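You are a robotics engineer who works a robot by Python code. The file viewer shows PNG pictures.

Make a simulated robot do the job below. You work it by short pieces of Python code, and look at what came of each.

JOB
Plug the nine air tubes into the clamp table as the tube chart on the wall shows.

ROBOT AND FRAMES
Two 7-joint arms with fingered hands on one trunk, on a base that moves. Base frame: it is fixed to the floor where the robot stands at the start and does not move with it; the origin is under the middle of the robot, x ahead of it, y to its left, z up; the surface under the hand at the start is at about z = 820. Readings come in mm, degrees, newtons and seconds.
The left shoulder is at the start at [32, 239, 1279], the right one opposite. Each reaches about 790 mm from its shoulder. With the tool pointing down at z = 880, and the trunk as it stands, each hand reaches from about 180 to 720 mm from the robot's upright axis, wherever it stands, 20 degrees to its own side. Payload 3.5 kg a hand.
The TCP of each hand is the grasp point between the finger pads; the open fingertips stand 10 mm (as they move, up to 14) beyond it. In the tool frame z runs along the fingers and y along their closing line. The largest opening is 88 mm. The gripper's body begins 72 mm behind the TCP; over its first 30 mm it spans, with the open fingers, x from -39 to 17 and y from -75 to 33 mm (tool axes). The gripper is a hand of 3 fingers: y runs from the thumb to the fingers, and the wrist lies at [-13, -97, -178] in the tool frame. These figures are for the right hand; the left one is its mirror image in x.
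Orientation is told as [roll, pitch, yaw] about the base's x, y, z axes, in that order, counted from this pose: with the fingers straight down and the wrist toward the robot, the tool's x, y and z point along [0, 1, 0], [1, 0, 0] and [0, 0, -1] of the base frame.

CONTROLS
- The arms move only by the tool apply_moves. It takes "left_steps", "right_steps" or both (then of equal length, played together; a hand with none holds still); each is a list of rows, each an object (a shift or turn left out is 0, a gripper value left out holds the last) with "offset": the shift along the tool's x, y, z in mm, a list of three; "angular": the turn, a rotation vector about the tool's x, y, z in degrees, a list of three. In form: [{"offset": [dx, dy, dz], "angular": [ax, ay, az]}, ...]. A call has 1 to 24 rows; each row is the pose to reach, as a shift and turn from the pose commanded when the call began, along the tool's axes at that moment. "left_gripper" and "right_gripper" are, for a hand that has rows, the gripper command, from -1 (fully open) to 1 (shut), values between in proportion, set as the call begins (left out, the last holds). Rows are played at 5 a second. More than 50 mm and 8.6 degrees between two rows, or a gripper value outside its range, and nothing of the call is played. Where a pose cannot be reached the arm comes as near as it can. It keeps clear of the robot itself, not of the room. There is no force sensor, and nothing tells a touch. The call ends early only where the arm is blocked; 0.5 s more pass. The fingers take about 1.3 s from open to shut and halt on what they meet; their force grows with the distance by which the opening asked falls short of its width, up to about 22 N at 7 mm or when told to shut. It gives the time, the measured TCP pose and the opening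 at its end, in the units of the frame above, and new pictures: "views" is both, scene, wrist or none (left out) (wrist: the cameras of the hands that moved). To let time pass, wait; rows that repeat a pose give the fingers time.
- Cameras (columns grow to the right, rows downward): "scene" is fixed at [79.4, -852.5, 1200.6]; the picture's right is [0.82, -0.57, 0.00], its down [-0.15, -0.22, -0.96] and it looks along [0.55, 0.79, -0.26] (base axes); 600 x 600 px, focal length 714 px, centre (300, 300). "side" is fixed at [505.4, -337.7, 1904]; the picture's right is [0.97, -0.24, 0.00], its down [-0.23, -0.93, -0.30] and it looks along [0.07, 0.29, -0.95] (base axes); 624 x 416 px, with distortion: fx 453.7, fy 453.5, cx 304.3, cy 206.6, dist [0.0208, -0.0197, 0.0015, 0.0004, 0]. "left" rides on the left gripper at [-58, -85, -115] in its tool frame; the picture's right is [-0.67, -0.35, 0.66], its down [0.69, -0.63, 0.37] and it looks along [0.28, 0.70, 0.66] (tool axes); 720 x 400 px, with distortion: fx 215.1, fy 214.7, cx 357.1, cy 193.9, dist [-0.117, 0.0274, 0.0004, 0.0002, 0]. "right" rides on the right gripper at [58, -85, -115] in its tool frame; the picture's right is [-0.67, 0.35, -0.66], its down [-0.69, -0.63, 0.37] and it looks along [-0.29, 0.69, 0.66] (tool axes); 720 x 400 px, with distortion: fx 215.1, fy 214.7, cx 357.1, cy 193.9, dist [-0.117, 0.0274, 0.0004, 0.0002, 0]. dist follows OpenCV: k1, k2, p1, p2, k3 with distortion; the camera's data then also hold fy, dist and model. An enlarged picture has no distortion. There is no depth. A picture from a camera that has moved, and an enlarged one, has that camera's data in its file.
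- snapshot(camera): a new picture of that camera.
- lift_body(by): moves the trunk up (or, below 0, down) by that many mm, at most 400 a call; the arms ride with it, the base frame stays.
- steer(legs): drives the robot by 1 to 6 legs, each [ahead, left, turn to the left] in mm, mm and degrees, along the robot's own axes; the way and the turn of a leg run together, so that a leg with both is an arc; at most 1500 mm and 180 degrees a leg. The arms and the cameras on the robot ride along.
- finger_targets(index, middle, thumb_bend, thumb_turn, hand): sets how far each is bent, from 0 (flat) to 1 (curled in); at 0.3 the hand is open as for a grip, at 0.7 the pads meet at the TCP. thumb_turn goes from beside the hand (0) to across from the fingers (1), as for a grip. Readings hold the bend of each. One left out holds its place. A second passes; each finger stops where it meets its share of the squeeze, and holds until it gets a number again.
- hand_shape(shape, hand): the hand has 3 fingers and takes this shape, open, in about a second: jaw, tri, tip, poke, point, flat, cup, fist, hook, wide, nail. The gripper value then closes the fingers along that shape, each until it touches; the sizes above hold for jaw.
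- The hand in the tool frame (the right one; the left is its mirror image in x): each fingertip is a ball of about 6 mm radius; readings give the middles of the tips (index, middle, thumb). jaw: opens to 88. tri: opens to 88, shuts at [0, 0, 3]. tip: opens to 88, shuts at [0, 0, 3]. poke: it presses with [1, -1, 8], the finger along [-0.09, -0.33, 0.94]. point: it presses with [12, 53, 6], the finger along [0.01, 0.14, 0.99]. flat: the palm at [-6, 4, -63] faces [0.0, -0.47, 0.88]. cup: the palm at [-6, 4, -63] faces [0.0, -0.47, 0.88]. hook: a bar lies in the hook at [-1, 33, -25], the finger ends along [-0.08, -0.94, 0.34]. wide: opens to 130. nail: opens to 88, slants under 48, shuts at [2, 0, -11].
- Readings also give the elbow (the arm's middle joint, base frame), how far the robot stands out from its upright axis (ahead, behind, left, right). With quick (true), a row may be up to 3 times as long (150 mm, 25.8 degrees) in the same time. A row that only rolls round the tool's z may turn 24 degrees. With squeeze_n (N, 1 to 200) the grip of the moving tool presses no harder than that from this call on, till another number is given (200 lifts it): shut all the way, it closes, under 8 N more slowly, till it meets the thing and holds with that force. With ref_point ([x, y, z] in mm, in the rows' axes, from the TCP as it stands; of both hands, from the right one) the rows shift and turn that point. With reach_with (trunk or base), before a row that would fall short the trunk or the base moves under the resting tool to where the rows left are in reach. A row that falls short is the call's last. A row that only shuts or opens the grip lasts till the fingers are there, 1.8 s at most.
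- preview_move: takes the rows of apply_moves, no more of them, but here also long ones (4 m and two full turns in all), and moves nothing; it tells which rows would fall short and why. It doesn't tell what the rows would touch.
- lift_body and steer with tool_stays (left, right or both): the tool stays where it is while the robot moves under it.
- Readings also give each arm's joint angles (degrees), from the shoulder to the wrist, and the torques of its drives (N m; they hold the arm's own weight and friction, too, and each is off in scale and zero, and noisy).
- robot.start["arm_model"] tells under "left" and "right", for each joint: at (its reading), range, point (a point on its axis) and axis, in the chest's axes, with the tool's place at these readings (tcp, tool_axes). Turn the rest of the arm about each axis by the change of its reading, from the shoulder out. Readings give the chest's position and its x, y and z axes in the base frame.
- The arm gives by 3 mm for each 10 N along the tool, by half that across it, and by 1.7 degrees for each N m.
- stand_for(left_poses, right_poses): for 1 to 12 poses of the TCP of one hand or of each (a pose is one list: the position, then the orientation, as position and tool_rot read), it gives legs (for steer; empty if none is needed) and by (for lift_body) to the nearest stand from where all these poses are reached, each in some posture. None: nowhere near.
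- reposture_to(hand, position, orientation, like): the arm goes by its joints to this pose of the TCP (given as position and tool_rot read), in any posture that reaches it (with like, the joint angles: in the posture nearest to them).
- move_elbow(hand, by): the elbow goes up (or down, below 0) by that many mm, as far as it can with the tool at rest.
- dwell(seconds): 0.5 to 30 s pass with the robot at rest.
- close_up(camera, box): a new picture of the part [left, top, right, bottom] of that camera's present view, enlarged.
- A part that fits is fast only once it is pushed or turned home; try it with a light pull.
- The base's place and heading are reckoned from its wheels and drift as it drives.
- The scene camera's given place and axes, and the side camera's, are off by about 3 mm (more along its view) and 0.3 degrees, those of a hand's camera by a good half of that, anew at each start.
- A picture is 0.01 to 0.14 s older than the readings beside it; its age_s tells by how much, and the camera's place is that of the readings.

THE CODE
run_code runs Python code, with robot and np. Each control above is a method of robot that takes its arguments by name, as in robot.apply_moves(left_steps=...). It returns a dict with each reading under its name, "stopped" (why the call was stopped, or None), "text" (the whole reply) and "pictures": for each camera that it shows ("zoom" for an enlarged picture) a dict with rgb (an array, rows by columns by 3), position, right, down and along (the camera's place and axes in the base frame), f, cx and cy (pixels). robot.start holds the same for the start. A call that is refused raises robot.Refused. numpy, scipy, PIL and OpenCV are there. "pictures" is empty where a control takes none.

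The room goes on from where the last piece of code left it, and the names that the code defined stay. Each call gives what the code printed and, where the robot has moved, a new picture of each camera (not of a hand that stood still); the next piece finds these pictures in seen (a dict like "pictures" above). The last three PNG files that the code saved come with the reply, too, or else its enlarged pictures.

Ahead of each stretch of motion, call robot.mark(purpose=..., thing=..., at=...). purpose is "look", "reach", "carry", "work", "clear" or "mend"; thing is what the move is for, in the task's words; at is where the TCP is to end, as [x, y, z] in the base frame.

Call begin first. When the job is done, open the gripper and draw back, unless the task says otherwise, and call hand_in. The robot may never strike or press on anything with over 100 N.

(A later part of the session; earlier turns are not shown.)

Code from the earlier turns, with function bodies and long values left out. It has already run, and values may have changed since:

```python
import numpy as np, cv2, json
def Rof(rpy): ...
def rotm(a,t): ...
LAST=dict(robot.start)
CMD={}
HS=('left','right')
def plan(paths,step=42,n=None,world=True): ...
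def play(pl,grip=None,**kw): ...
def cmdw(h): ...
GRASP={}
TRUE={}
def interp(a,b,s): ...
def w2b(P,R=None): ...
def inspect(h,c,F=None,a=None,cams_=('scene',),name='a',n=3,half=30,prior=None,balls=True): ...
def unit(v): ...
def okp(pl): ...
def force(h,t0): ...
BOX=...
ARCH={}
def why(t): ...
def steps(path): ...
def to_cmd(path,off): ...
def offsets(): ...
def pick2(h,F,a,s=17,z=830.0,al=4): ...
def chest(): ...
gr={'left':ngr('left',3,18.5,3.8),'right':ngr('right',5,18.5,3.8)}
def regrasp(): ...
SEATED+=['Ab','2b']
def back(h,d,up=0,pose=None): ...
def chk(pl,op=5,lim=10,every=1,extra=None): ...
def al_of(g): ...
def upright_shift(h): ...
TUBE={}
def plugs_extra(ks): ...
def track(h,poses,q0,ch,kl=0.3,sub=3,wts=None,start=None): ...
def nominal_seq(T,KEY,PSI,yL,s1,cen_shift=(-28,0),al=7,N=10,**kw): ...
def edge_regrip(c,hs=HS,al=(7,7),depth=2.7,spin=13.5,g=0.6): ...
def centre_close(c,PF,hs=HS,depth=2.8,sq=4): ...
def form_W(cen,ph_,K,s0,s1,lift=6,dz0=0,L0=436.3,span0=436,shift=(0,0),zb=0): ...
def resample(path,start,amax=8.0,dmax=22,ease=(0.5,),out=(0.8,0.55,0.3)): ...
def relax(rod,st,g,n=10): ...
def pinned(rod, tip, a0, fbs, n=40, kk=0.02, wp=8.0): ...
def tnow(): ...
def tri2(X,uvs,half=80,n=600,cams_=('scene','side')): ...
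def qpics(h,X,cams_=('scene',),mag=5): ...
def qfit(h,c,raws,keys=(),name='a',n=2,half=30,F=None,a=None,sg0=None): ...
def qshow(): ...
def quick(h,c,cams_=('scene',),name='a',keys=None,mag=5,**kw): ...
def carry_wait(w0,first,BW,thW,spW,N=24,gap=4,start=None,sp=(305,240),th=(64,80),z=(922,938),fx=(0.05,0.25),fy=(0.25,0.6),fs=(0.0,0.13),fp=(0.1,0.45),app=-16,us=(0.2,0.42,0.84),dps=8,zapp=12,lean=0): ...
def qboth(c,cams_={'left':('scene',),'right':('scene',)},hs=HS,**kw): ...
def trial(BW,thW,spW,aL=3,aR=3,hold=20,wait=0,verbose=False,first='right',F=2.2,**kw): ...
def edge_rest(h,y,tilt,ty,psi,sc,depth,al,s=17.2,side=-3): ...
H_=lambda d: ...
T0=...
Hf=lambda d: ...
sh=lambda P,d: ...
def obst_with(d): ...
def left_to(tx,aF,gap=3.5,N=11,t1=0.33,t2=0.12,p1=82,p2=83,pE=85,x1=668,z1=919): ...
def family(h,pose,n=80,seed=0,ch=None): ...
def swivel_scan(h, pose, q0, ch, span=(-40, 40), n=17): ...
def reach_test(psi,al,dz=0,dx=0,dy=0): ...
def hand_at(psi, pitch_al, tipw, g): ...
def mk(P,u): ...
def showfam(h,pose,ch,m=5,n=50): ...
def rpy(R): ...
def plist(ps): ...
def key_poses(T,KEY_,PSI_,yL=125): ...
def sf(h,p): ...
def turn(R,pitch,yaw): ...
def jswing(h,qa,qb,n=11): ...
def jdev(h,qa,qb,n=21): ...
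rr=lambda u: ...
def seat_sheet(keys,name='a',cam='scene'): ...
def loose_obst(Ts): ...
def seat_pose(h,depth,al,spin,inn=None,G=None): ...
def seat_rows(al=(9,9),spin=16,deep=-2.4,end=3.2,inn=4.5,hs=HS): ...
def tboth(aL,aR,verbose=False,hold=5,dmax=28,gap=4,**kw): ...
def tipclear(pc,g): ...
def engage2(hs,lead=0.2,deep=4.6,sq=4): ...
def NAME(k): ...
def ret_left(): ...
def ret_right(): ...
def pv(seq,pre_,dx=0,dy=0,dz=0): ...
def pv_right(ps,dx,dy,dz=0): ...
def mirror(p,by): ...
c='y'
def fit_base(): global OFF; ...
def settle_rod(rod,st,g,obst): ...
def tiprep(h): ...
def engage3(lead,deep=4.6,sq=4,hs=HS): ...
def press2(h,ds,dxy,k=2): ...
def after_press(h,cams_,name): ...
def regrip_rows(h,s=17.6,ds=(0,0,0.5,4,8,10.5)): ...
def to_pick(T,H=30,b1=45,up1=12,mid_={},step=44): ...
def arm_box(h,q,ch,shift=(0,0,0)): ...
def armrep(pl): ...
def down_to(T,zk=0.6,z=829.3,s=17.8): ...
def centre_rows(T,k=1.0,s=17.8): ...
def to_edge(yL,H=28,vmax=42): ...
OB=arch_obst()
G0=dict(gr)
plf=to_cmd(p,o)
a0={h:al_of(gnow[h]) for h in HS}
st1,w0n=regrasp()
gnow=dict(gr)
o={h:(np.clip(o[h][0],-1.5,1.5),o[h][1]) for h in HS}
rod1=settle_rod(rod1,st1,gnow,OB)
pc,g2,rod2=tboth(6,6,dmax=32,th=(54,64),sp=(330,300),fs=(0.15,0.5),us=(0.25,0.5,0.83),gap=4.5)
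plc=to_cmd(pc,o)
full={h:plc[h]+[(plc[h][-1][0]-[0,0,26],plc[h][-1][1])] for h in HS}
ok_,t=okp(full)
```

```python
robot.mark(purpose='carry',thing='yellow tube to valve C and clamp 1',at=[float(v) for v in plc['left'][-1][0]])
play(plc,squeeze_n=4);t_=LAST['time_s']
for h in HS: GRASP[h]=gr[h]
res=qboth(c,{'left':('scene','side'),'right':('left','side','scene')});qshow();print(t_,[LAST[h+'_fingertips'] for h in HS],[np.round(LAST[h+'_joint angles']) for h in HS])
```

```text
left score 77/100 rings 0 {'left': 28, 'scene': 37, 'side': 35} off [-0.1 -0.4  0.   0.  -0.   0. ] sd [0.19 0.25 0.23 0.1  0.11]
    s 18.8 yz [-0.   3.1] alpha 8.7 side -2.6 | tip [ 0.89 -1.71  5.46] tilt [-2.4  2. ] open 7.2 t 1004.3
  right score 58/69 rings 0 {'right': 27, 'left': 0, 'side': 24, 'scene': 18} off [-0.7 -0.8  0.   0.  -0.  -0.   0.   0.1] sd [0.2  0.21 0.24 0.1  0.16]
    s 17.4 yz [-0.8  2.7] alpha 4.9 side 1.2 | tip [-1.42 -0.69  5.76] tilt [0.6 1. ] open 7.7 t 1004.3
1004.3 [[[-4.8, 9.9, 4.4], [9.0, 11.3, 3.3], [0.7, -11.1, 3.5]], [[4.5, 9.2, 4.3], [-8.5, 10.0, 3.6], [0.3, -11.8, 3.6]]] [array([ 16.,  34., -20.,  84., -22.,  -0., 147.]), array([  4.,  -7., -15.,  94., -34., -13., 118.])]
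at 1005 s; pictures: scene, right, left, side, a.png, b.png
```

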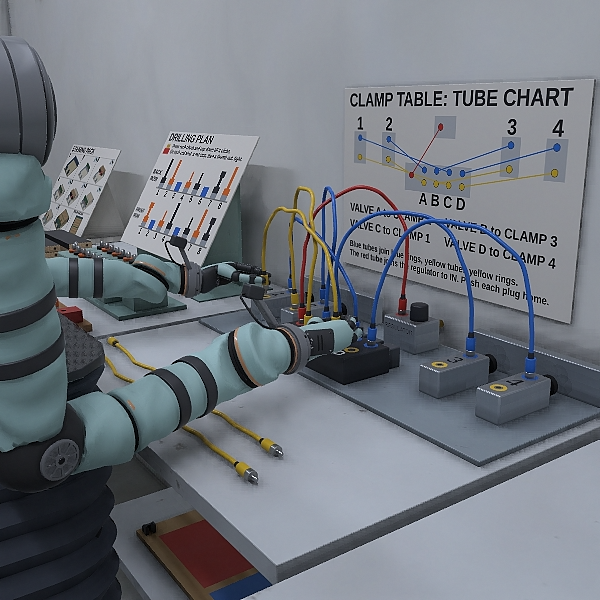

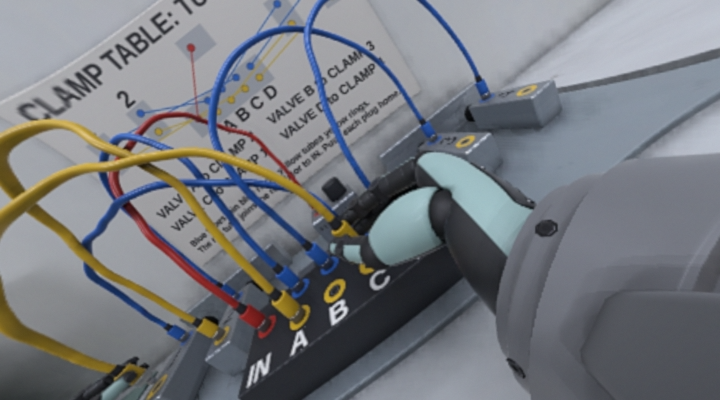

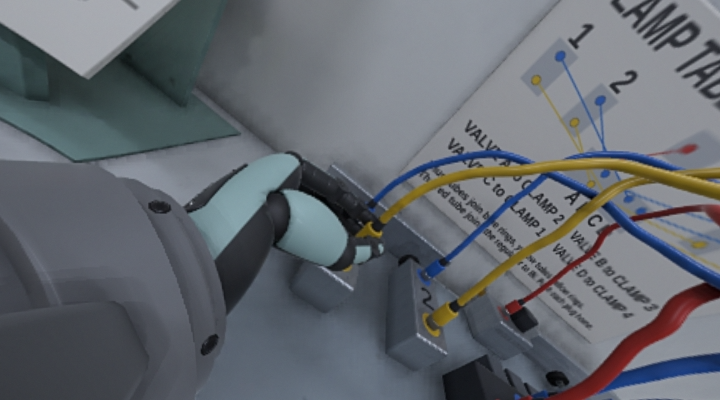

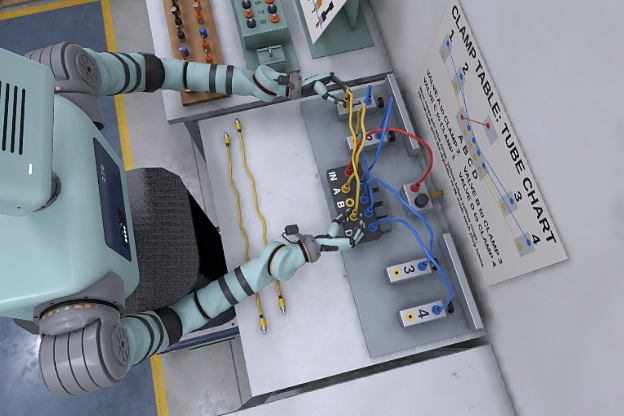

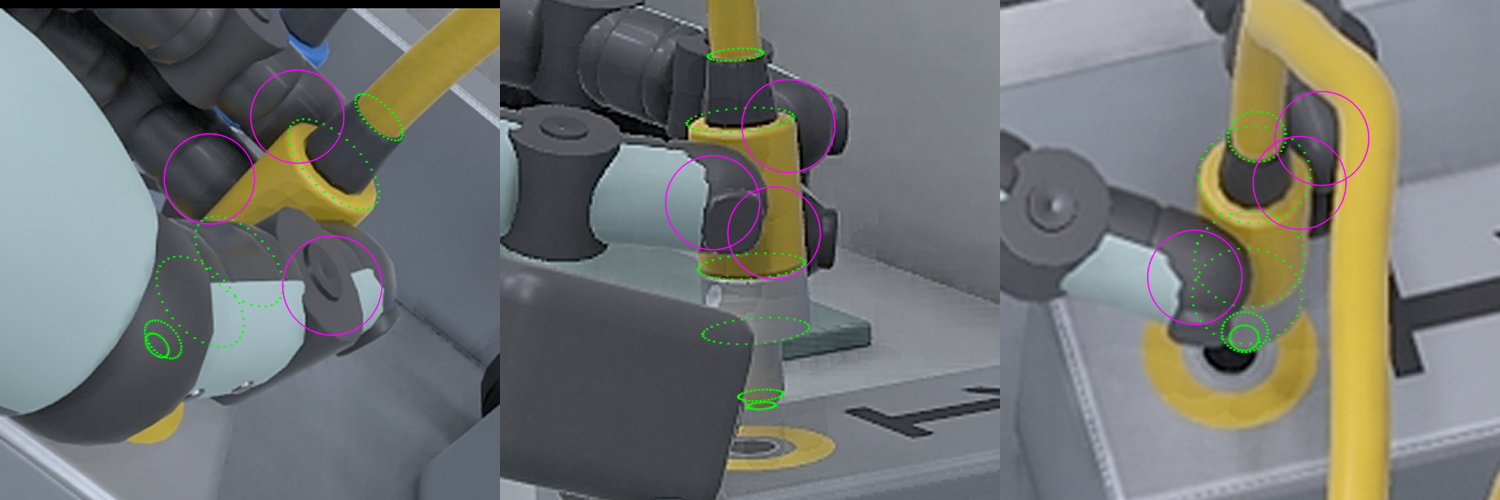

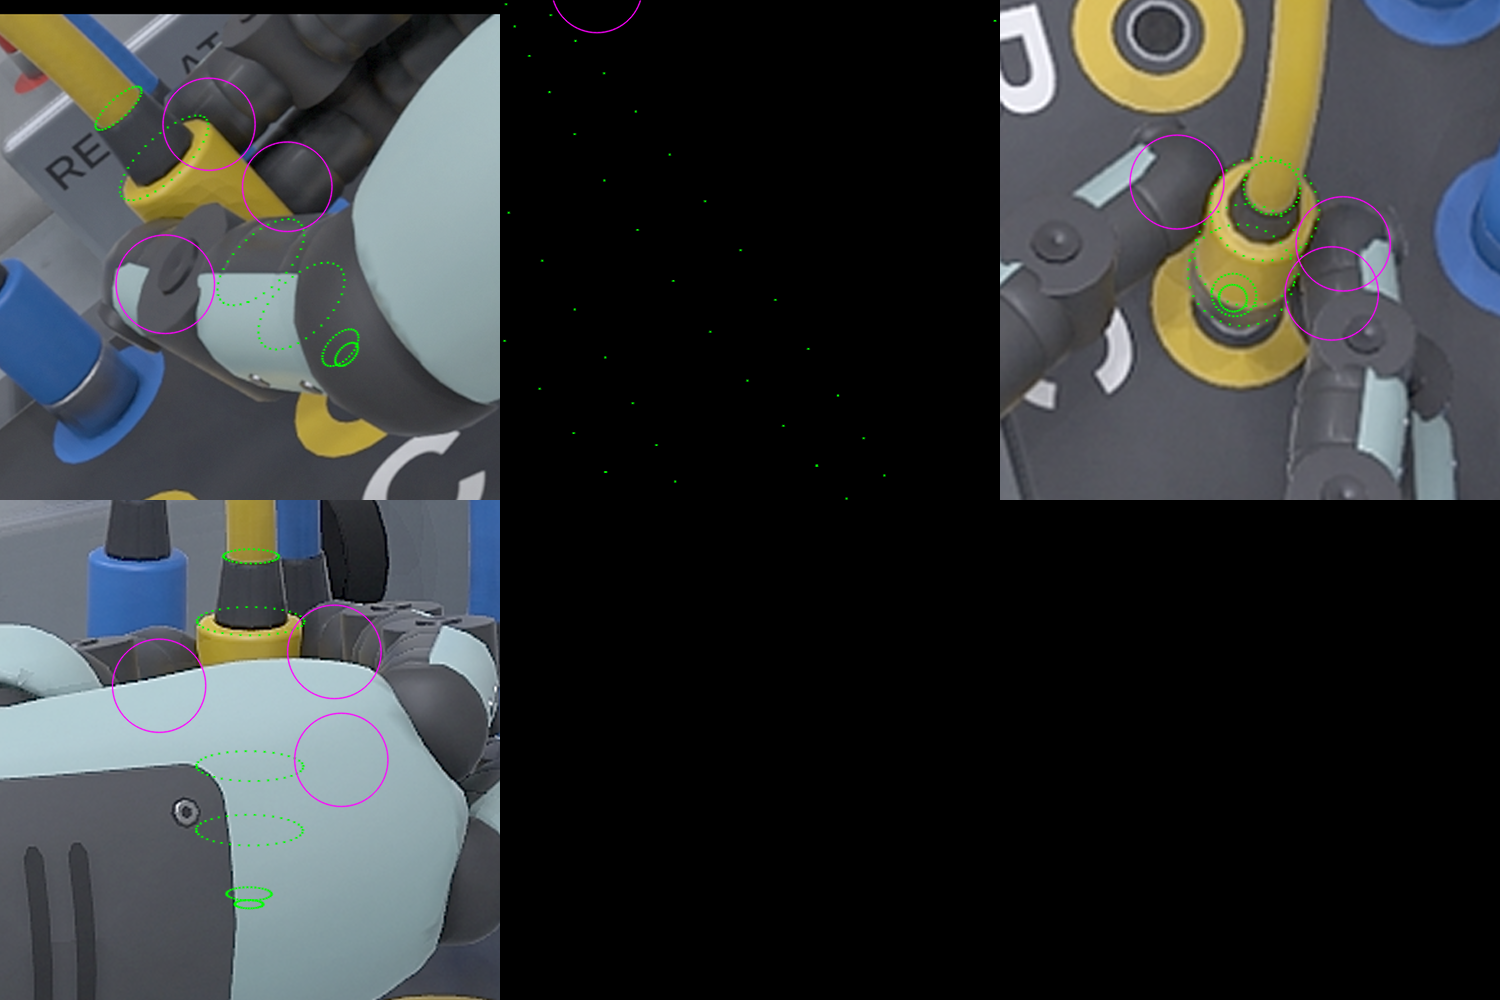

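```python
engage3({'left':0.0,'right':-0.4},deep=3.2)
res=qboth(c,{'left':('scene','side'),'right':('side','scene')});qshow();print([LAST[h+'_fingertips'] for h in HS],[force(h,T0[h]) for h in HS])
```

```text
{'left': (np.float64(3.2), np.float64(3.1)), 'right': (np.float64(3.9), np.float64(1.2))}
  left score 72/96 rings 0 {'left': 27, 'scene': 36, 'side': 33} off [ 0.5 -0.3  0.   0.1 -0.  -0. ] sd [0.2  0.26 0.23 0.1  0.12]
    s 18.1 yz [-0.1  3.1] alpha 8.6 side -3.4 | tip [ 0.08  0.16 -1.34] tilt [-0.7 -0.7] open 8.3 t 1005.7
  right score 53/68 rings 0 {'right': 27, 'side': 22, 'scene': 19} off [-0.8 -0.4 -0.   0.   0.   0.1] sd [0.21 0.22 0.24 0.12 0.17]
    s 16.3 yz [-1.1  2.3] alpha 4.6 side 3.8 | tip [-0.41  0.69 -1.47] tilt [ 2.2 -1.2] open 7.0 t 1005.7
[[[-5.1, 8.8, 3.4], [8.8, 11.5, 2.8], [-0.4, -11.2, 2.7]], [[5.6, 9.9, 4.1], [-8.5, 10.0, 3.6], [1.5, -11.2, 2.9]]] [array([-1. ,  0.5, -3.6]), array([ 1.1,  0.4, -3.5])]
at 1006 s; pictures: scene, right, left, side, a.png, b.png
```

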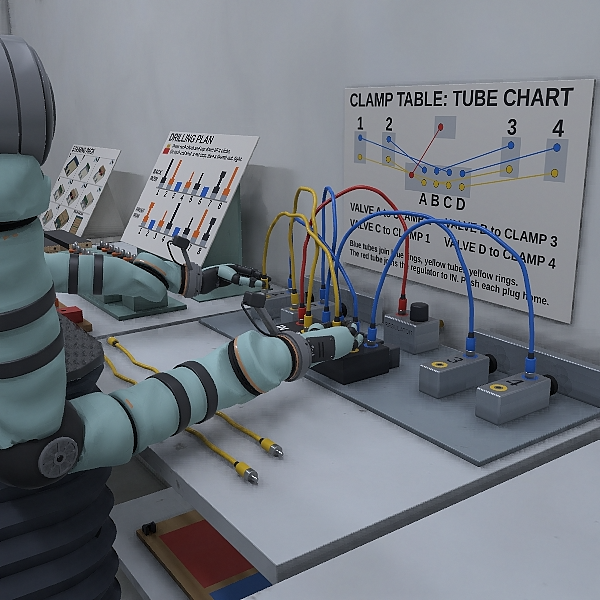

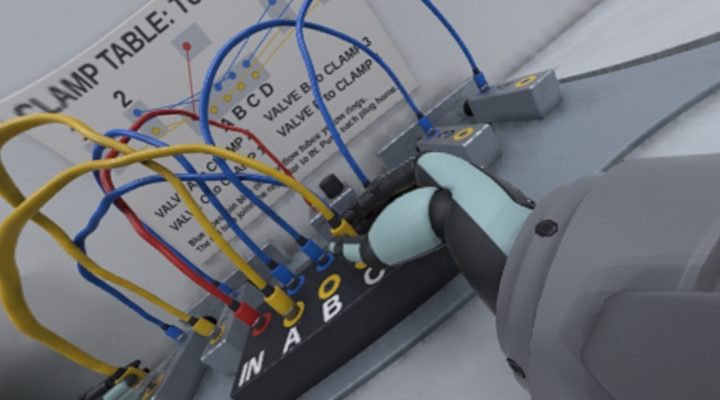

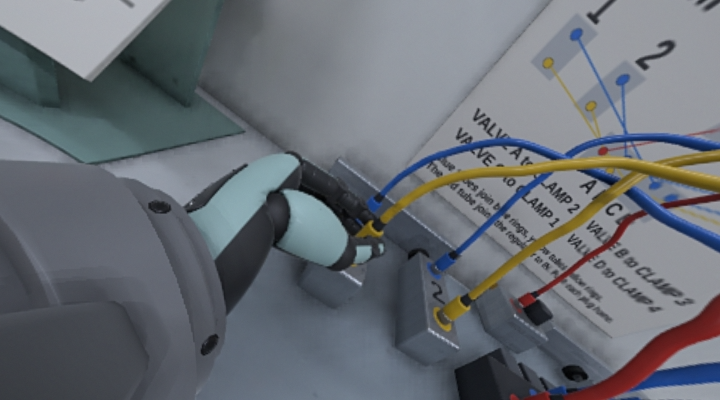

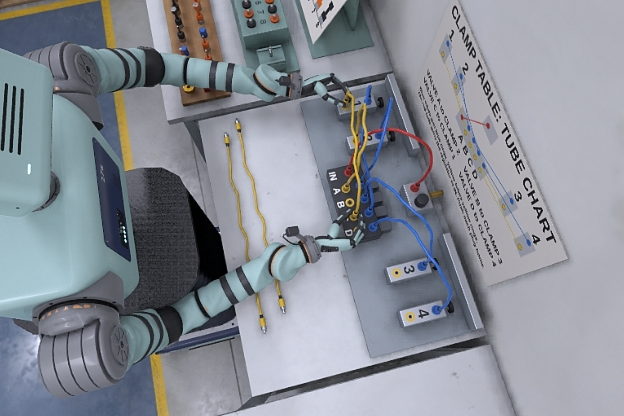

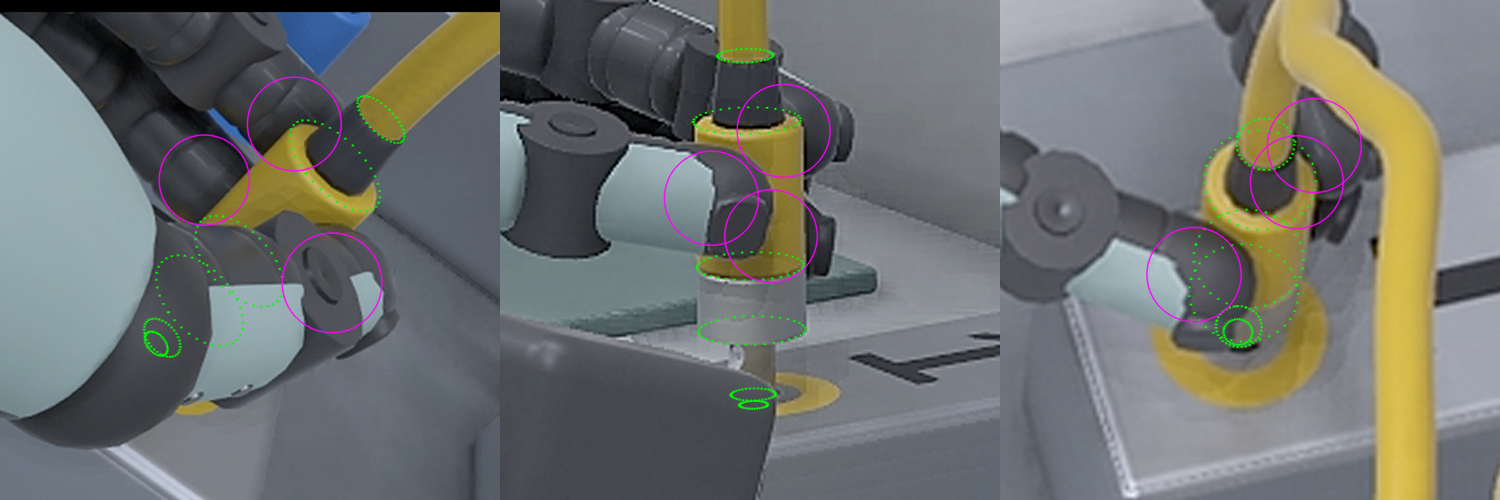

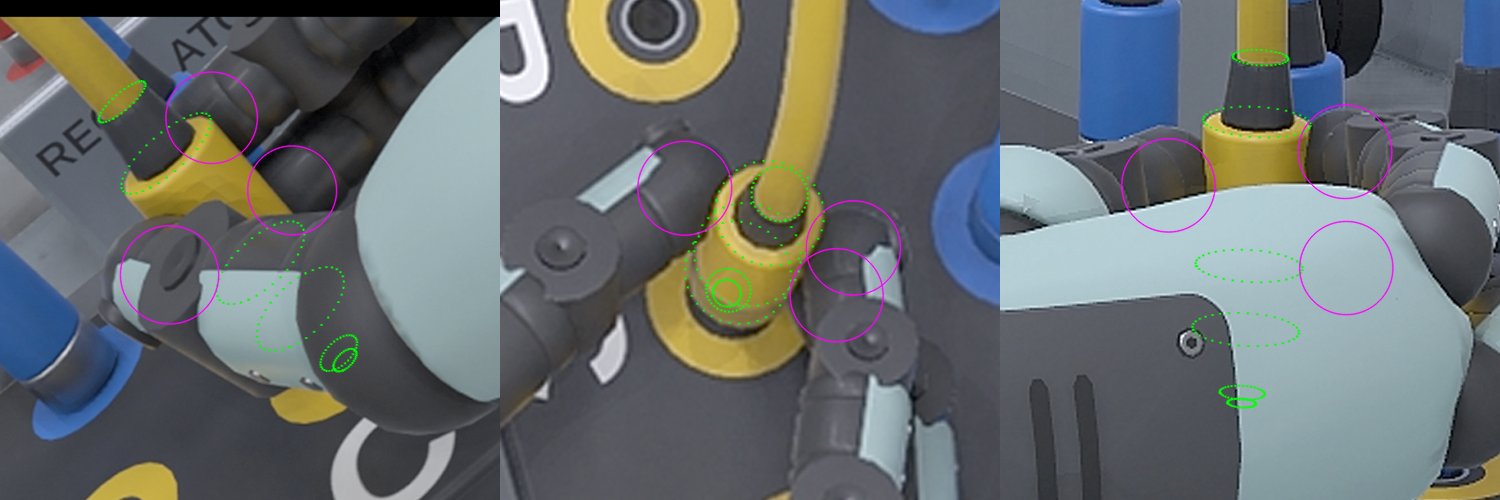

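```python
def press2(h,ds,dxy,k=2,pitch=0):
    P,R=cmdw(h);ax=unit(np.cross([0,0,1.],R[:,2]));m=max(abs(d) for d in ds)
    return [w2b(P+np.r_[np.array(dxy)*min(1,(i+1)/k),-d],rotm(ax,np.radians(pitch*d/m))@R) for i,d in enumerate(ds)]
us={h:upright_shift(h) for h in HS};print(us)
rows={h:press2(h,[0.2,1.0,5.5,10.5,14.5,17.2,18],us[h],pitch=2.5 if h=='right' else 0) for h in HS};print(okp(rows)[1][:100])
robot.mark(purpose='work',thing='push the yellow plugs home in valve C and clamp 1',at=[float(v) for v in rows['right'][-1][0]])
play(rows,grip={h:1 for h in HS},squeeze_n=20)
print([LAST[h+'_fingertips'] for h in HS],[force(h,T0[h]) for h in HS])
after_press('left',('scene','side'),'a');after_press('right',('side','scene'),'b');qshow()
```

```text
{'left': array([0.27, 0.17]), 'right': array([-0.58, -0.14])}
every row is in reach
[[[-3.9, 9.9, 3.6], [8.8, 11.5, 2.8], [-4.0, -7.8, 2.7]], [[8.0, 9.1, 3.3], [-9.4, 9.1, 3.0], [4.3, -10.1, 2.3]]] [array([ -6.5,  -1. , -18.1]), array([  1.2,   0. , -18.4])]
  left score 75/95 rings 0 {'left': 28, 'scene': 37, 'side': 30} off [-0.1  0.1  0.  -0.  -0.   0. ] sd [0.2  0.27 0.23 0.12 0.13]
    s 14.0 yz [2.2 1. ] alpha 12.2 side 3.1 | tip [-0.05 -0.1  -8.82] tilt [1.6 5.9] open 5.6 t 1007.4
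   F-port [0.2  0.86 0.43]
  right score 53/67 rings 0 {'right': 27, 'side': 21, 'scene': 19} off [-0.6 -0.7 -0.1 -0.   0.   0.1] sd [0.25 0.23 0.25 0.14 0.26]
    s 12.9 yz [-1.1  1.1] alpha 7.3 side 5.1 | tip [-1.47  0.77 -9.32] tilt [ 2.  -2.9] open 7.1 t 1007.4
   F-port [-1.15  0.29 -0.03]
at 1007 s; pictures: scene, right, left, side, a.png, b.png
```

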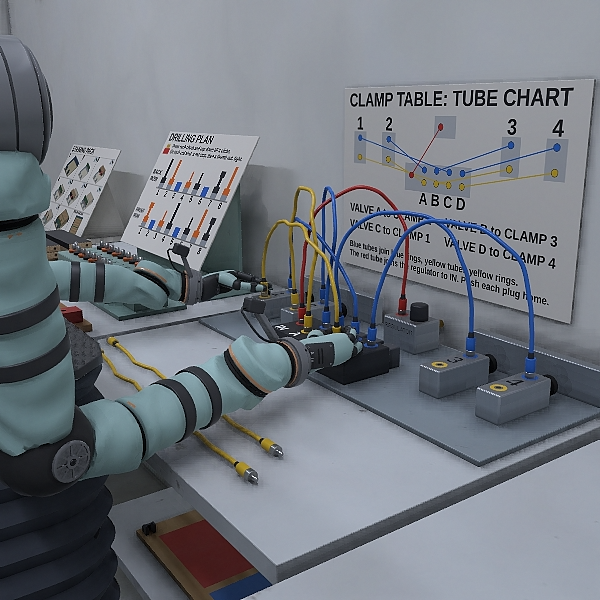

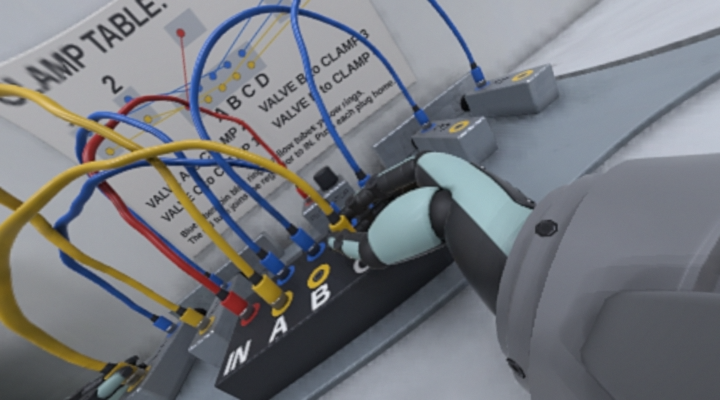

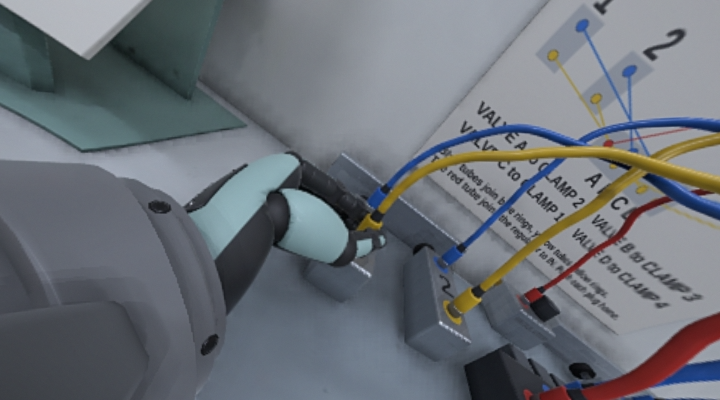

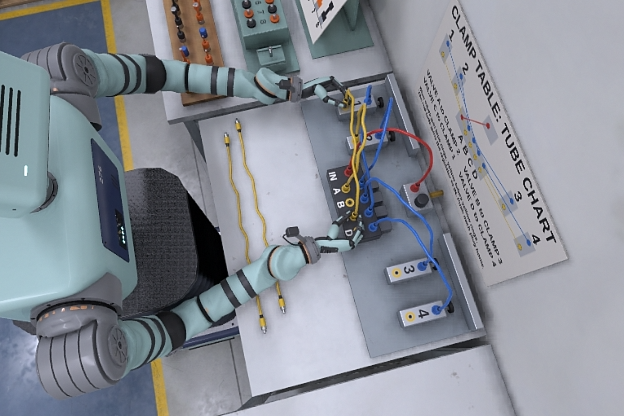

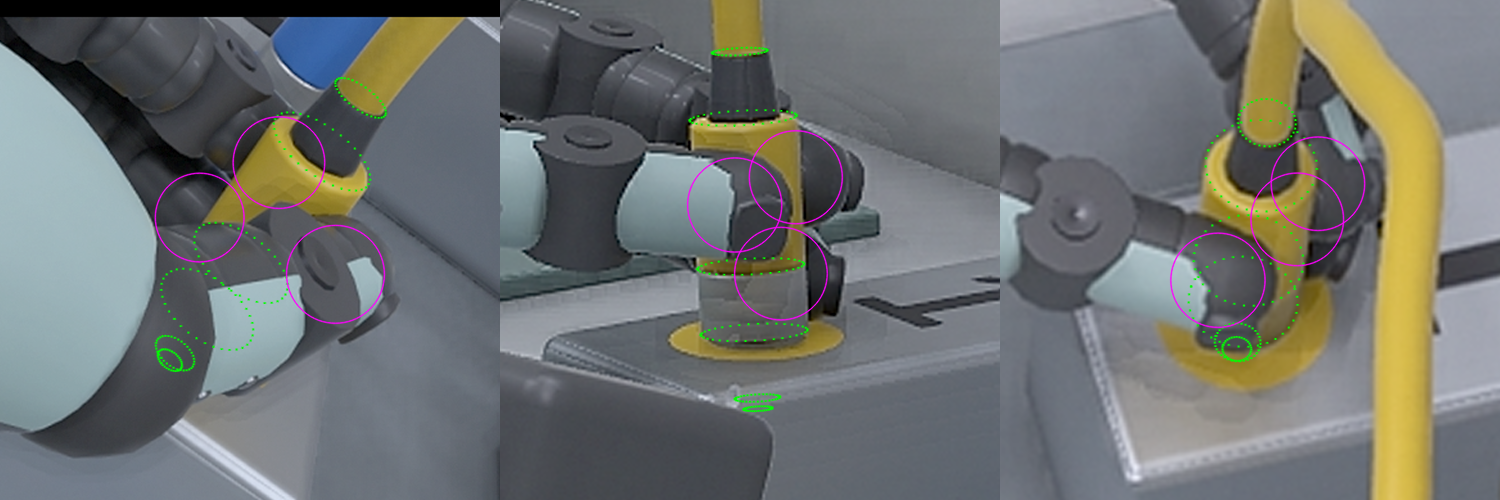

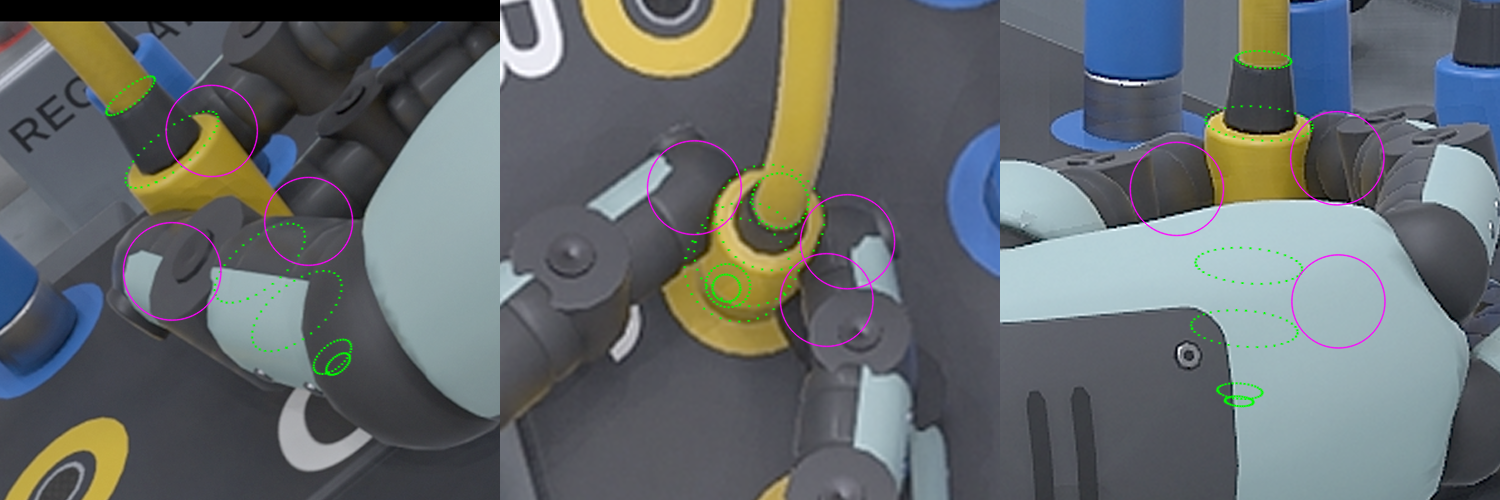

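```python
rows={h:press2(h,[-7,-12,-15.5],(0,0)) for h in HS}
robot.mark(purpose='work',thing='light pull to check the yellow plugs in valve C and clamp 1',at=[float(v) for v in rows['right'][-1][0]])
play(rows,squeeze_n=13)
print([force(h,T0[h]) for h in HS])
after_press('left',('scene','side'),'a');after_press('right',('side','scene'),'b');qshow()
```

```text
[array([-1.4,  2.3,  9.5]), array([-1.9, -3.3,  9.4])]
  left score 69/88 rings 0 {'left': 26, 'scene': 35, 'side': 27} off [-0.4 -0.5  0.  -0.  -0.1  0.1] sd [0.2  0.27 0.23 0.13 0.13]
    s 19.3 yz [ 1.2 -0. ] alpha 14.2 side -0.1 | tip [ 0.3  -0.16 -8.73] tilt [-1.   5.7] open 5.0 t 1008.5
   F-port [0.15 0.77 0.53]
  right score 50/57 rings 0 {'right': 26, 'side': 14, 'scene': 17} off [-0.2 -0.9 -0.1 -0.1  0.   0.1] sd [0.33 0.23 0.25 0.13 0.37]
    s 17.6 yz [-0.2  1.9] alpha 10.2 side 1.4 | tip [ 0.96  0.46 -9.06] tilt [-1.3 -2.1] open 7.0 t 1008.5
   F-port [0.75 0.13 0.23]
at 1009 s; pictures: scene, right, left, side, a.png, b.png
```

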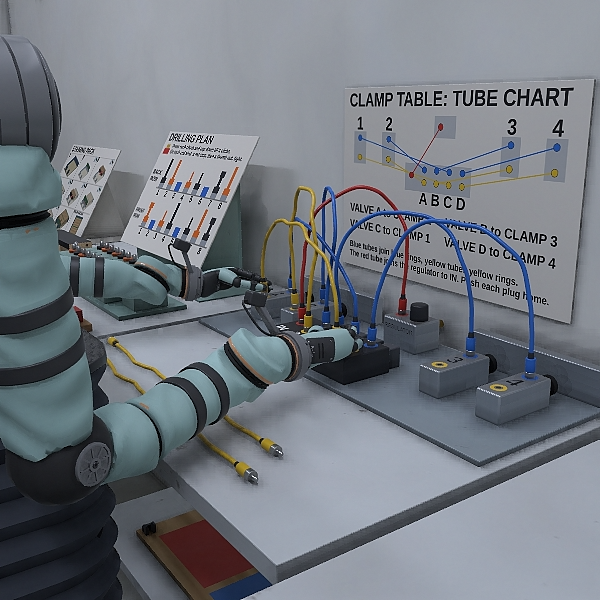

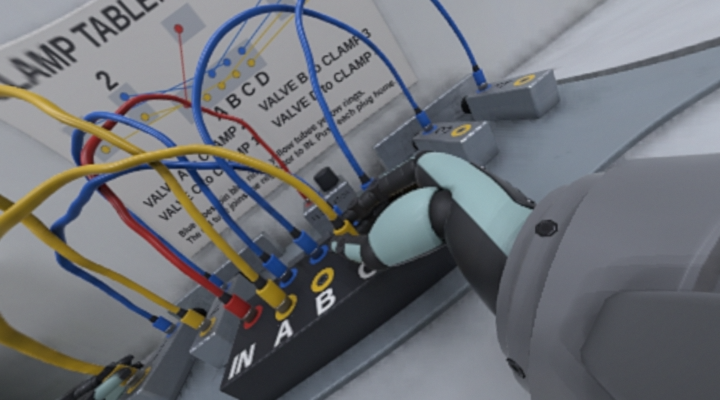

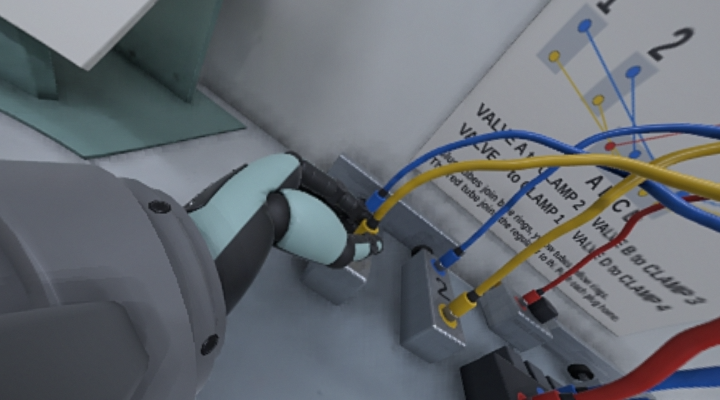

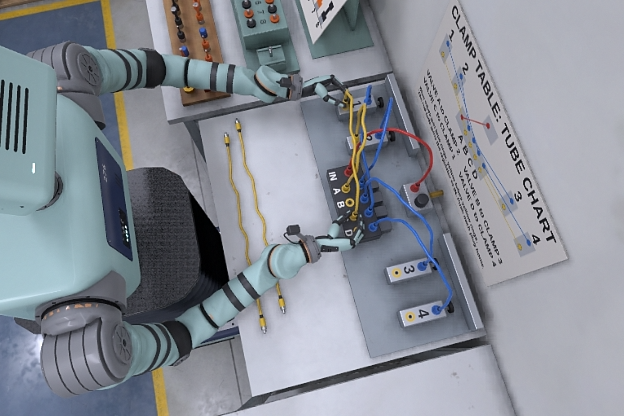

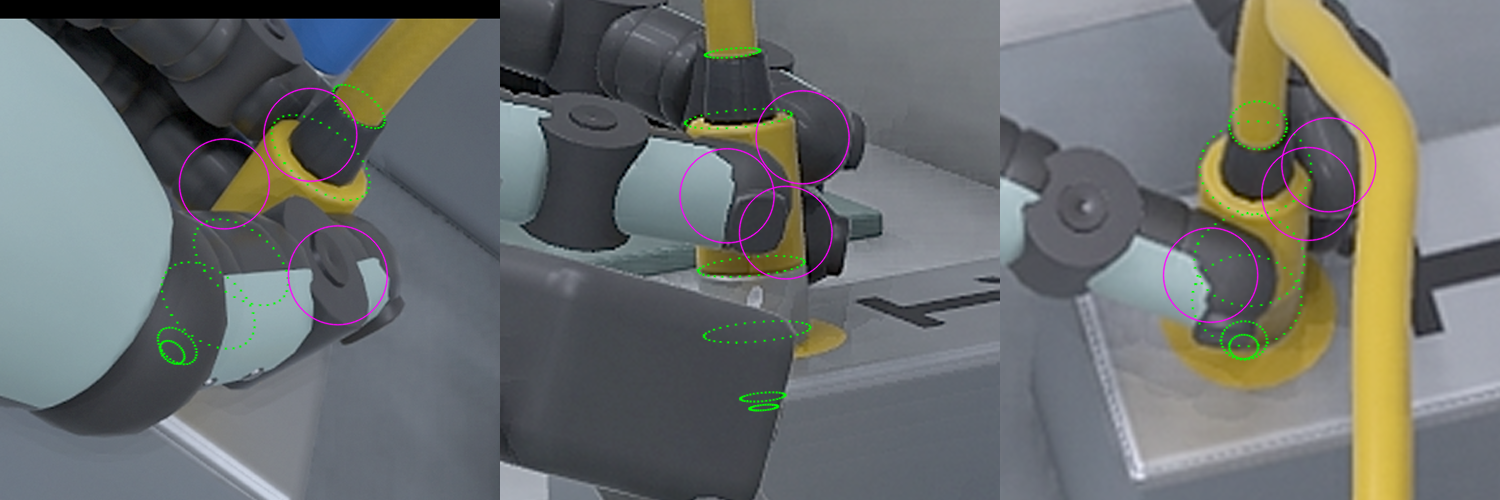

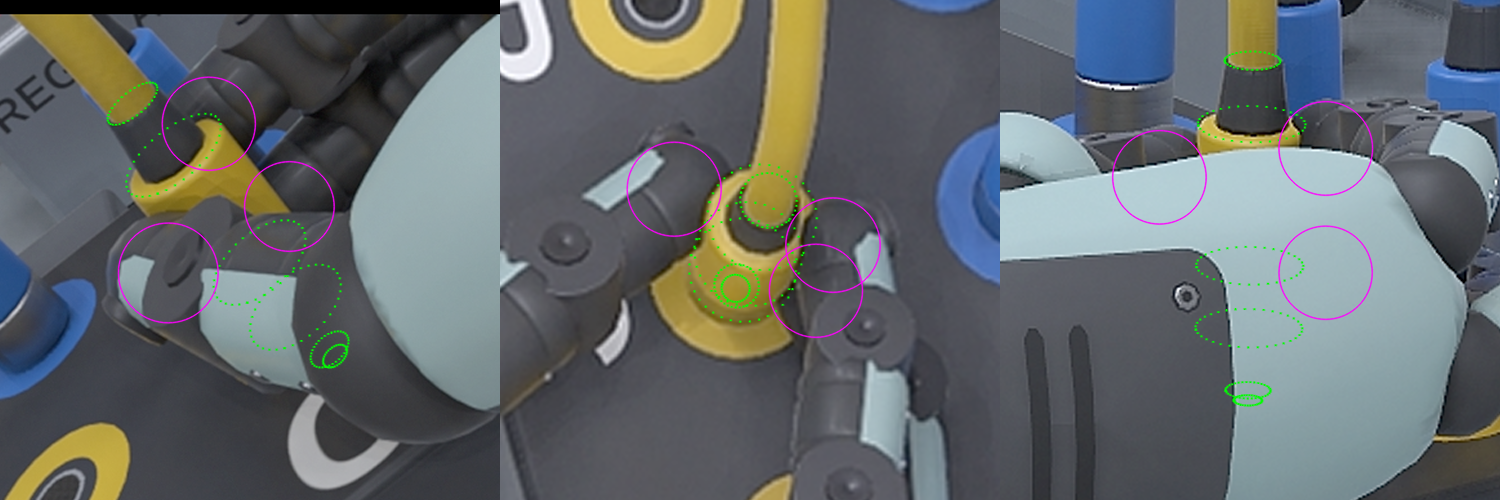

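```python
for k in ('Cy','1y'):
    if k not in SEATED: SEATED.append(k)
ARCH['C1y']=rod2.P.copy()
pre_={'left':[back('left',50,20)],'right':[back('right',50,25)]}
bx,by=LAST['robot x, y, heading'][:2];print(bx,by)
qf=np.array([97,72,-144,102,164,20,-53.]);ch=chest()
def pv_right2(ps,dx,dy):
    r=[w2b(*p) for p in pre_['right']]+[w2b(P-[dx,dy,0],R) for P,R in ps];l=[w2b(*pre_['left'][0]),w2b(*back('left',50,120))];l=l+[l[-1]]*(len(r)-len(l))
    t=okp({'left':l,'right':r})[1];return ('' if 'every' in t else t[0])+why(t)
for T_,KEY_,psis in (('T4',{'left':'By','right':'3y'},((86,36),(86,43))),('T2',{'left':'Dy','right':'4y'},((86,48),))):
  for psi in psis:
    seq=nominal_seq(T_,KEY_,dict(zip(HS,psi)),170,28,cen_shift=(-26,-25),N=8,th=(70,90),sp=(320,270),fs=(0.05,0.25),al=5)
    for X_,Y_ in ((130,-209),(130,-190),(145,-200)):
        dx,dy=X_-bx,Y_-by;tr=track('left',[w2b(P-[dx,dy,0],R) for P,R in seq['left']],qf,ch)
        print(T_,psi,(X_,Y_),'R',pv_right2(seq['right'],dx,dy),'| L err',[int(e) for q,e,el in tr],tr[1][0].round())
```

```text
149.6 -24.4
T4 (86, 36) (130, -209) R ok | L err [0, 0, 3, 0, 0, 0, 0, 0, 0, 0, 0, 0, 0, 0, 0, 0] [  74.   98. -130.  117.  151.   28.  -63.]
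T4 (86, 36) (130, -190) R ok | L err [0, 0, 4, 0, 0, 0, 0, 0, 0, 0, 0, 0, 0, 0, 0, 0] [  75.   97. -131.  120.  153.   33.  -67.]
T4 (86, 36) (145, -200) R ok | L err [0, 0, 3, 0, 0, 0, 0, 0, 0, 0, 0, 0, 0, 0, 0, 0] [  71.  100. -128.  120.  150.   31.  -65.]
T4 (86, 43) (130, -209) R rr17 joint 7 a 10.0 | L err [0, 0, 3, 0, 0, 0, 0, 0, 0, 0, 0, 0, 0, 0, 0, 0] [  74.   98. -130.  117.  151.   28.  -63.]
T4 (86, 43) (130, -190) R rr16 body 3.0 | L err [0, 0, 4, 0, 0, 0, 0, 0, 0, 0, 0, 0, 0, 0, 0, 0] [  75.   97. -131.  120.  153.   33.  -67.]
T4 (86, 43) (145, -200) R rr16 body 5.0 | L err [0, 0, 3, 0, 0, 0, 0, 0, 0, 0, 0, 0, 0, 0, 0, 0] [  71.  100. -128.  120.  150.   31.  -65.]
T2 (86, 48) (130, -209) R ok | L err [0, 0, 0, 0, 0, 0, 0, 0, 0, 0, 0, 0, 0, 0, 0, 0] [  66.  102. -125.  124.  144.   32.  -67.]
T2 (86, 48) (130, -190) R ok | L err [0, 0, 0, 2, 0, 0, 0, 0, 0, 0, 0, 0, 0, 0, 0, 0] [  67.  100. -126.  127.  146.   36.  -71.]
T2 (86, 48) (145, -200) R ok | L err [0, 0, 0, 0, 0, 0, 0, 0, 0, 0, 0, 0, 0, 0, 0, 0] [  62.  102. -123.  127.  142.   35.  -69.]
at 1009 s; pictures: scene, side
```

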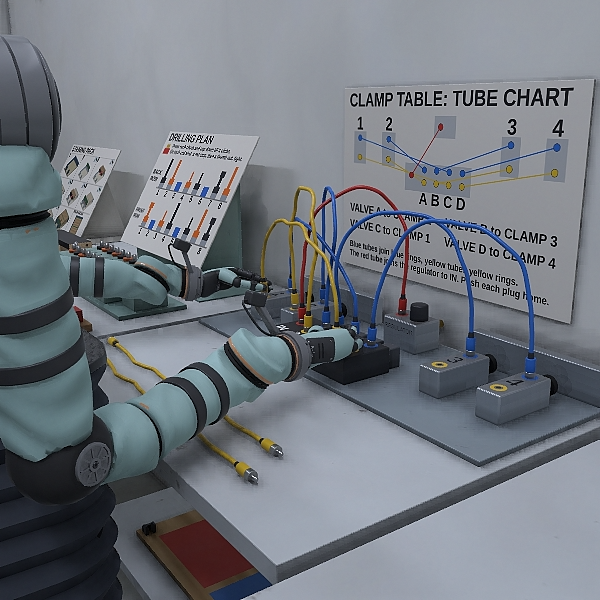

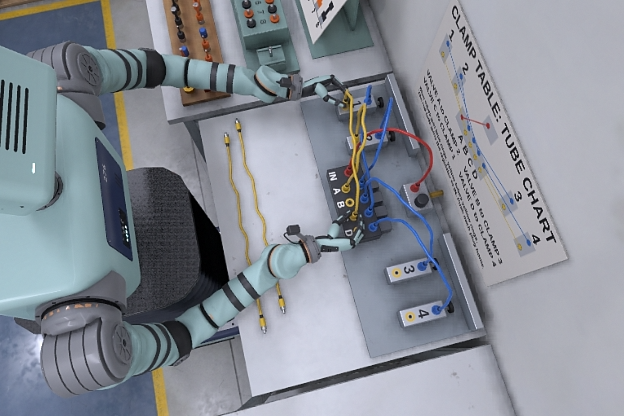

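```python
rows={'left':press2('left',[4,8.5,9.5,5.5],(0.3,-2.4)),'right':press2('right',[4,8,9,5],(0,0.6))}
robot.mark(purpose='work',thing='push the yellow plugs flush in valve C and clamp 1',at=[float(v) for v in rows['right'][-1][0]])
play(rows,squeeze_n=10)
print([force(h,T0[h]) for h in HS])
after_press('left',('scene','side'),'a');after_press('right',('side','scene'),'b');qshow()
DX,DY=-20,-178
F,a=TUBE['T4']['right'];P,R=pick2('right',F,a,s=17.8,z=829.3,al=2);hvR=(P+[-DX,-DY,62],R)
p1={h:back(h,42,16) for h in HS};m=interp(p1['right'],hvR,0.5)
wps={'left':[p1['left'],(np.array([660,262,945.]),Rof([-70,0,28])),(np.array([590,290,975.]),Rof([-50,0,18]))],'right':[p1['right'],(np.r_[m[0][:2],925],m[1]),hvR]}
C0_=dict(CMD);first={h:[w2b(*back(h,d,u)) for d,u in ((0.3,0.3),(1.5,1),(9,4))] for h in HS}
for h in HS: CMD[h]=first[h][-1]
pl=plan(wps,step=44);CMD.update(C0_);pl={h:first[h]+pl[h] for h in HS}
print(len(pl['left']),steps({h:[CMD[h]]+pl[h] for h in HS}));chk({h:pl[h][2:] for h in HS},op=4,lim=12);print(okp(pl)[1][:300]);armrep(pl)
```

```text
[array([-1.7, -1.8, -0.4]), array([-1.9, -4.1, -1. ])]
  left score 69/86 rings 0 {'left': 26, 'scene': 31, 'side': 29} off [-0.3 -0.5  0.  -0.  -0.   0.1] sd [0.2  0.27 0.24 0.12 0.13]
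    s 16.7 yz [2.4 0.1] alpha 10.5 side 1.5 | tip [-0.16  0.05 -8.52] tilt [2.1 3.6] open 5.4 t 1010.3
   F-port [0.18 0.64 0.76]
  right score 55/66 rings 0 {'right': 27, 'side': 20, 'scene': 19} off [-0.6  0.1 -0.1  0.   0.1  0. ] sd [0.23 0.23 0.24 0.13 0.21]
    s 15.7 yz [0.  1.8] alpha 7.4 side 4.7 | tip [ 0.02  0.55 -9.14] tilt [ 2.8 -2.3] open 7.7 t 1010.3
   F-port [0.47 0.18 0.15]
17 {'left': (np.float64(19.0), np.float64(3.4)), 'right': (np.float64(25.1), np.float64(7.8))}
  left [(0, (3.5, 'middle', 'plug 1y')), (1, (9.6, 'middle', 'clamp1'))]
  right [(0, (2.3, 'index', 'plug Cy'))]
every row is in reach
  left err 0 (13, 'benchdrill') end [  2.  92. -25. 121.  40. -10. 109.] [ 219.  517. 1203.]
  right err 0 (33, 'table') end [  11.   -1.  -45.  124.   22. -129.   83.] [ 244. -236.  911.]
at 1010 s; pictures: scene, side, a.png, b.png
```

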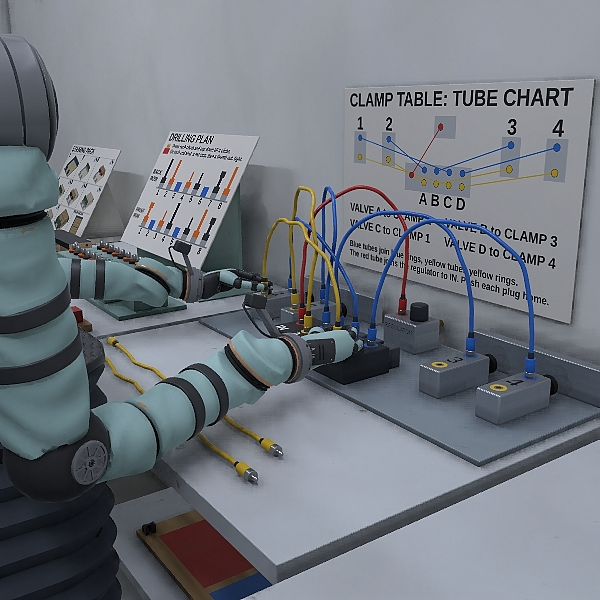

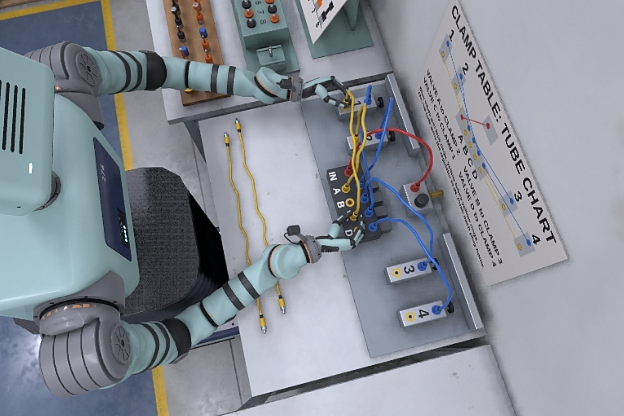

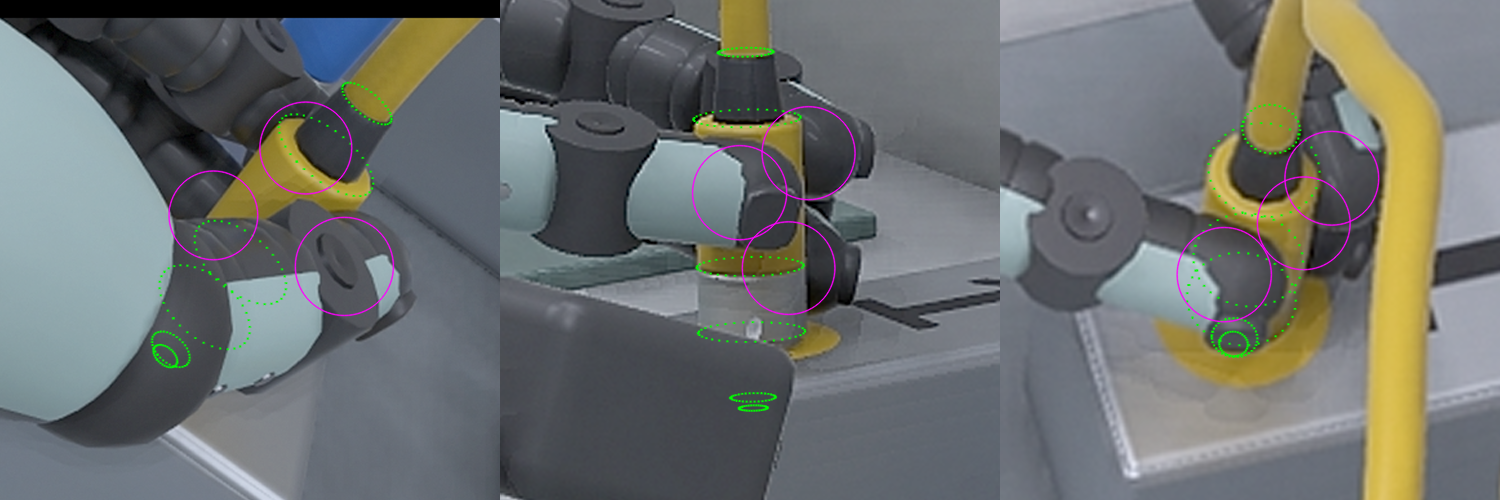

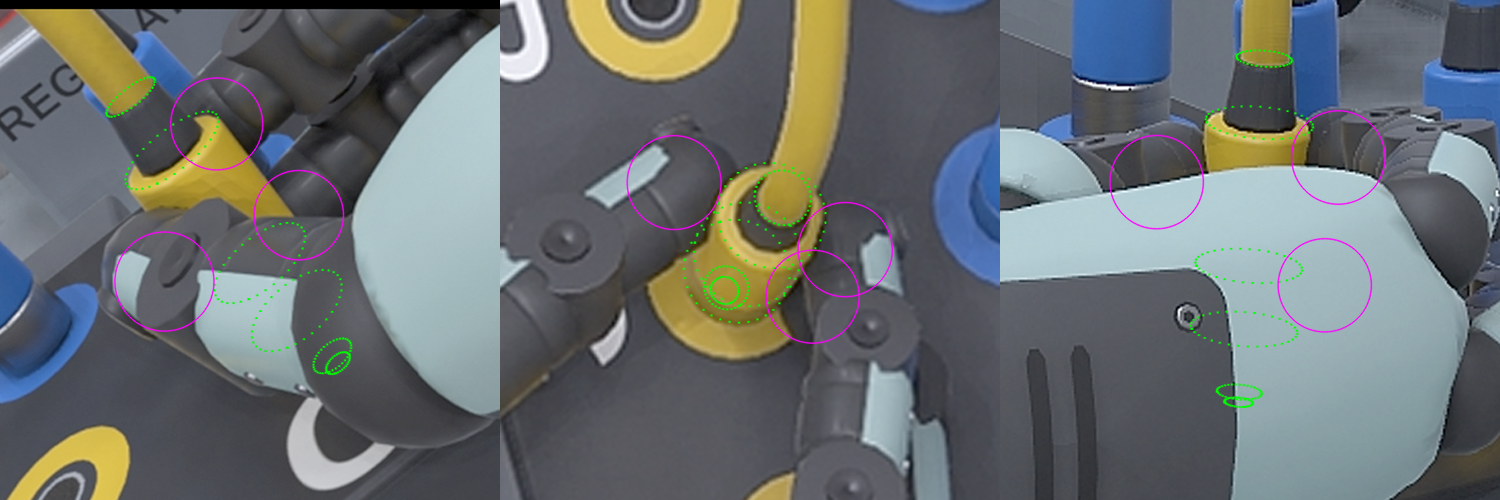

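```python
wps['left']=[back('left',24,22),(np.array([690,232,955.]),Rof([-62,0,32])),(np.array([610,240,985.]),Rof([-45,0,20]))]
first['left']=[w2b(*back('left',d,u)) for d,u in ((0.3,0.3),(1.5,1.5),(8,6))]
for h in HS: CMD[h]=first[h][-1]
pl=plan(wps,step=44);CMD.update(C0_);pl={h:first[h]+pl[h] for h in HS}
chk({h:pl[h][2:] for h in HS},op=4,lim=14);ok_,t=okp(pl);print(t[:300]);armrep(pl);assert ok_
robot.mark(purpose='clear',thing='yellow tube C to clamp 1',at=[float(v) for v in pl['left'][-1][0]])
play(pl,grip={'left':0.53,'right':0.55})
for h in HS: print(h,LAST[h+'_position'],LAST[h+'_opening'],np.round(LAST[h+'_joint angles']),LAST[h+'_elbow'])
seat_sheet(['Ay','2y','Cy','1y'])
```

```text
left [(0, (3.0, 'middle', 'plug 1y')), (1, (9.0, 'middle', 'plug 1y'))]
  right [(0, (2.3, 'index', 'plug Cy')), (1, (12.6, 'middle', 'valve'))]
every row is in reach
  left err 0 (18, 'benchdrill') end [ 11.  79. -22. 126.  51. -39. 107.] [ 244.  507. 1141.]
  right err 0 (33, 'table') end [  11.   -1.  -45.  124.   22. -129.   83.] [ 244. -236.  911.]
left [605.6, 237.8, 984.3] 19.7 [ 32.  92. -51. 128.  30. -29. 133.] [271.0, 504.9, 1218.3]
right [493.9, -46.0, 891.5] 18.2 [  20.    7.  -50.  126.   36. -138.  100.] [287.0, -272.9, 920.7]
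at 1015 s; pictures: scene, right, left, side, a.png
```

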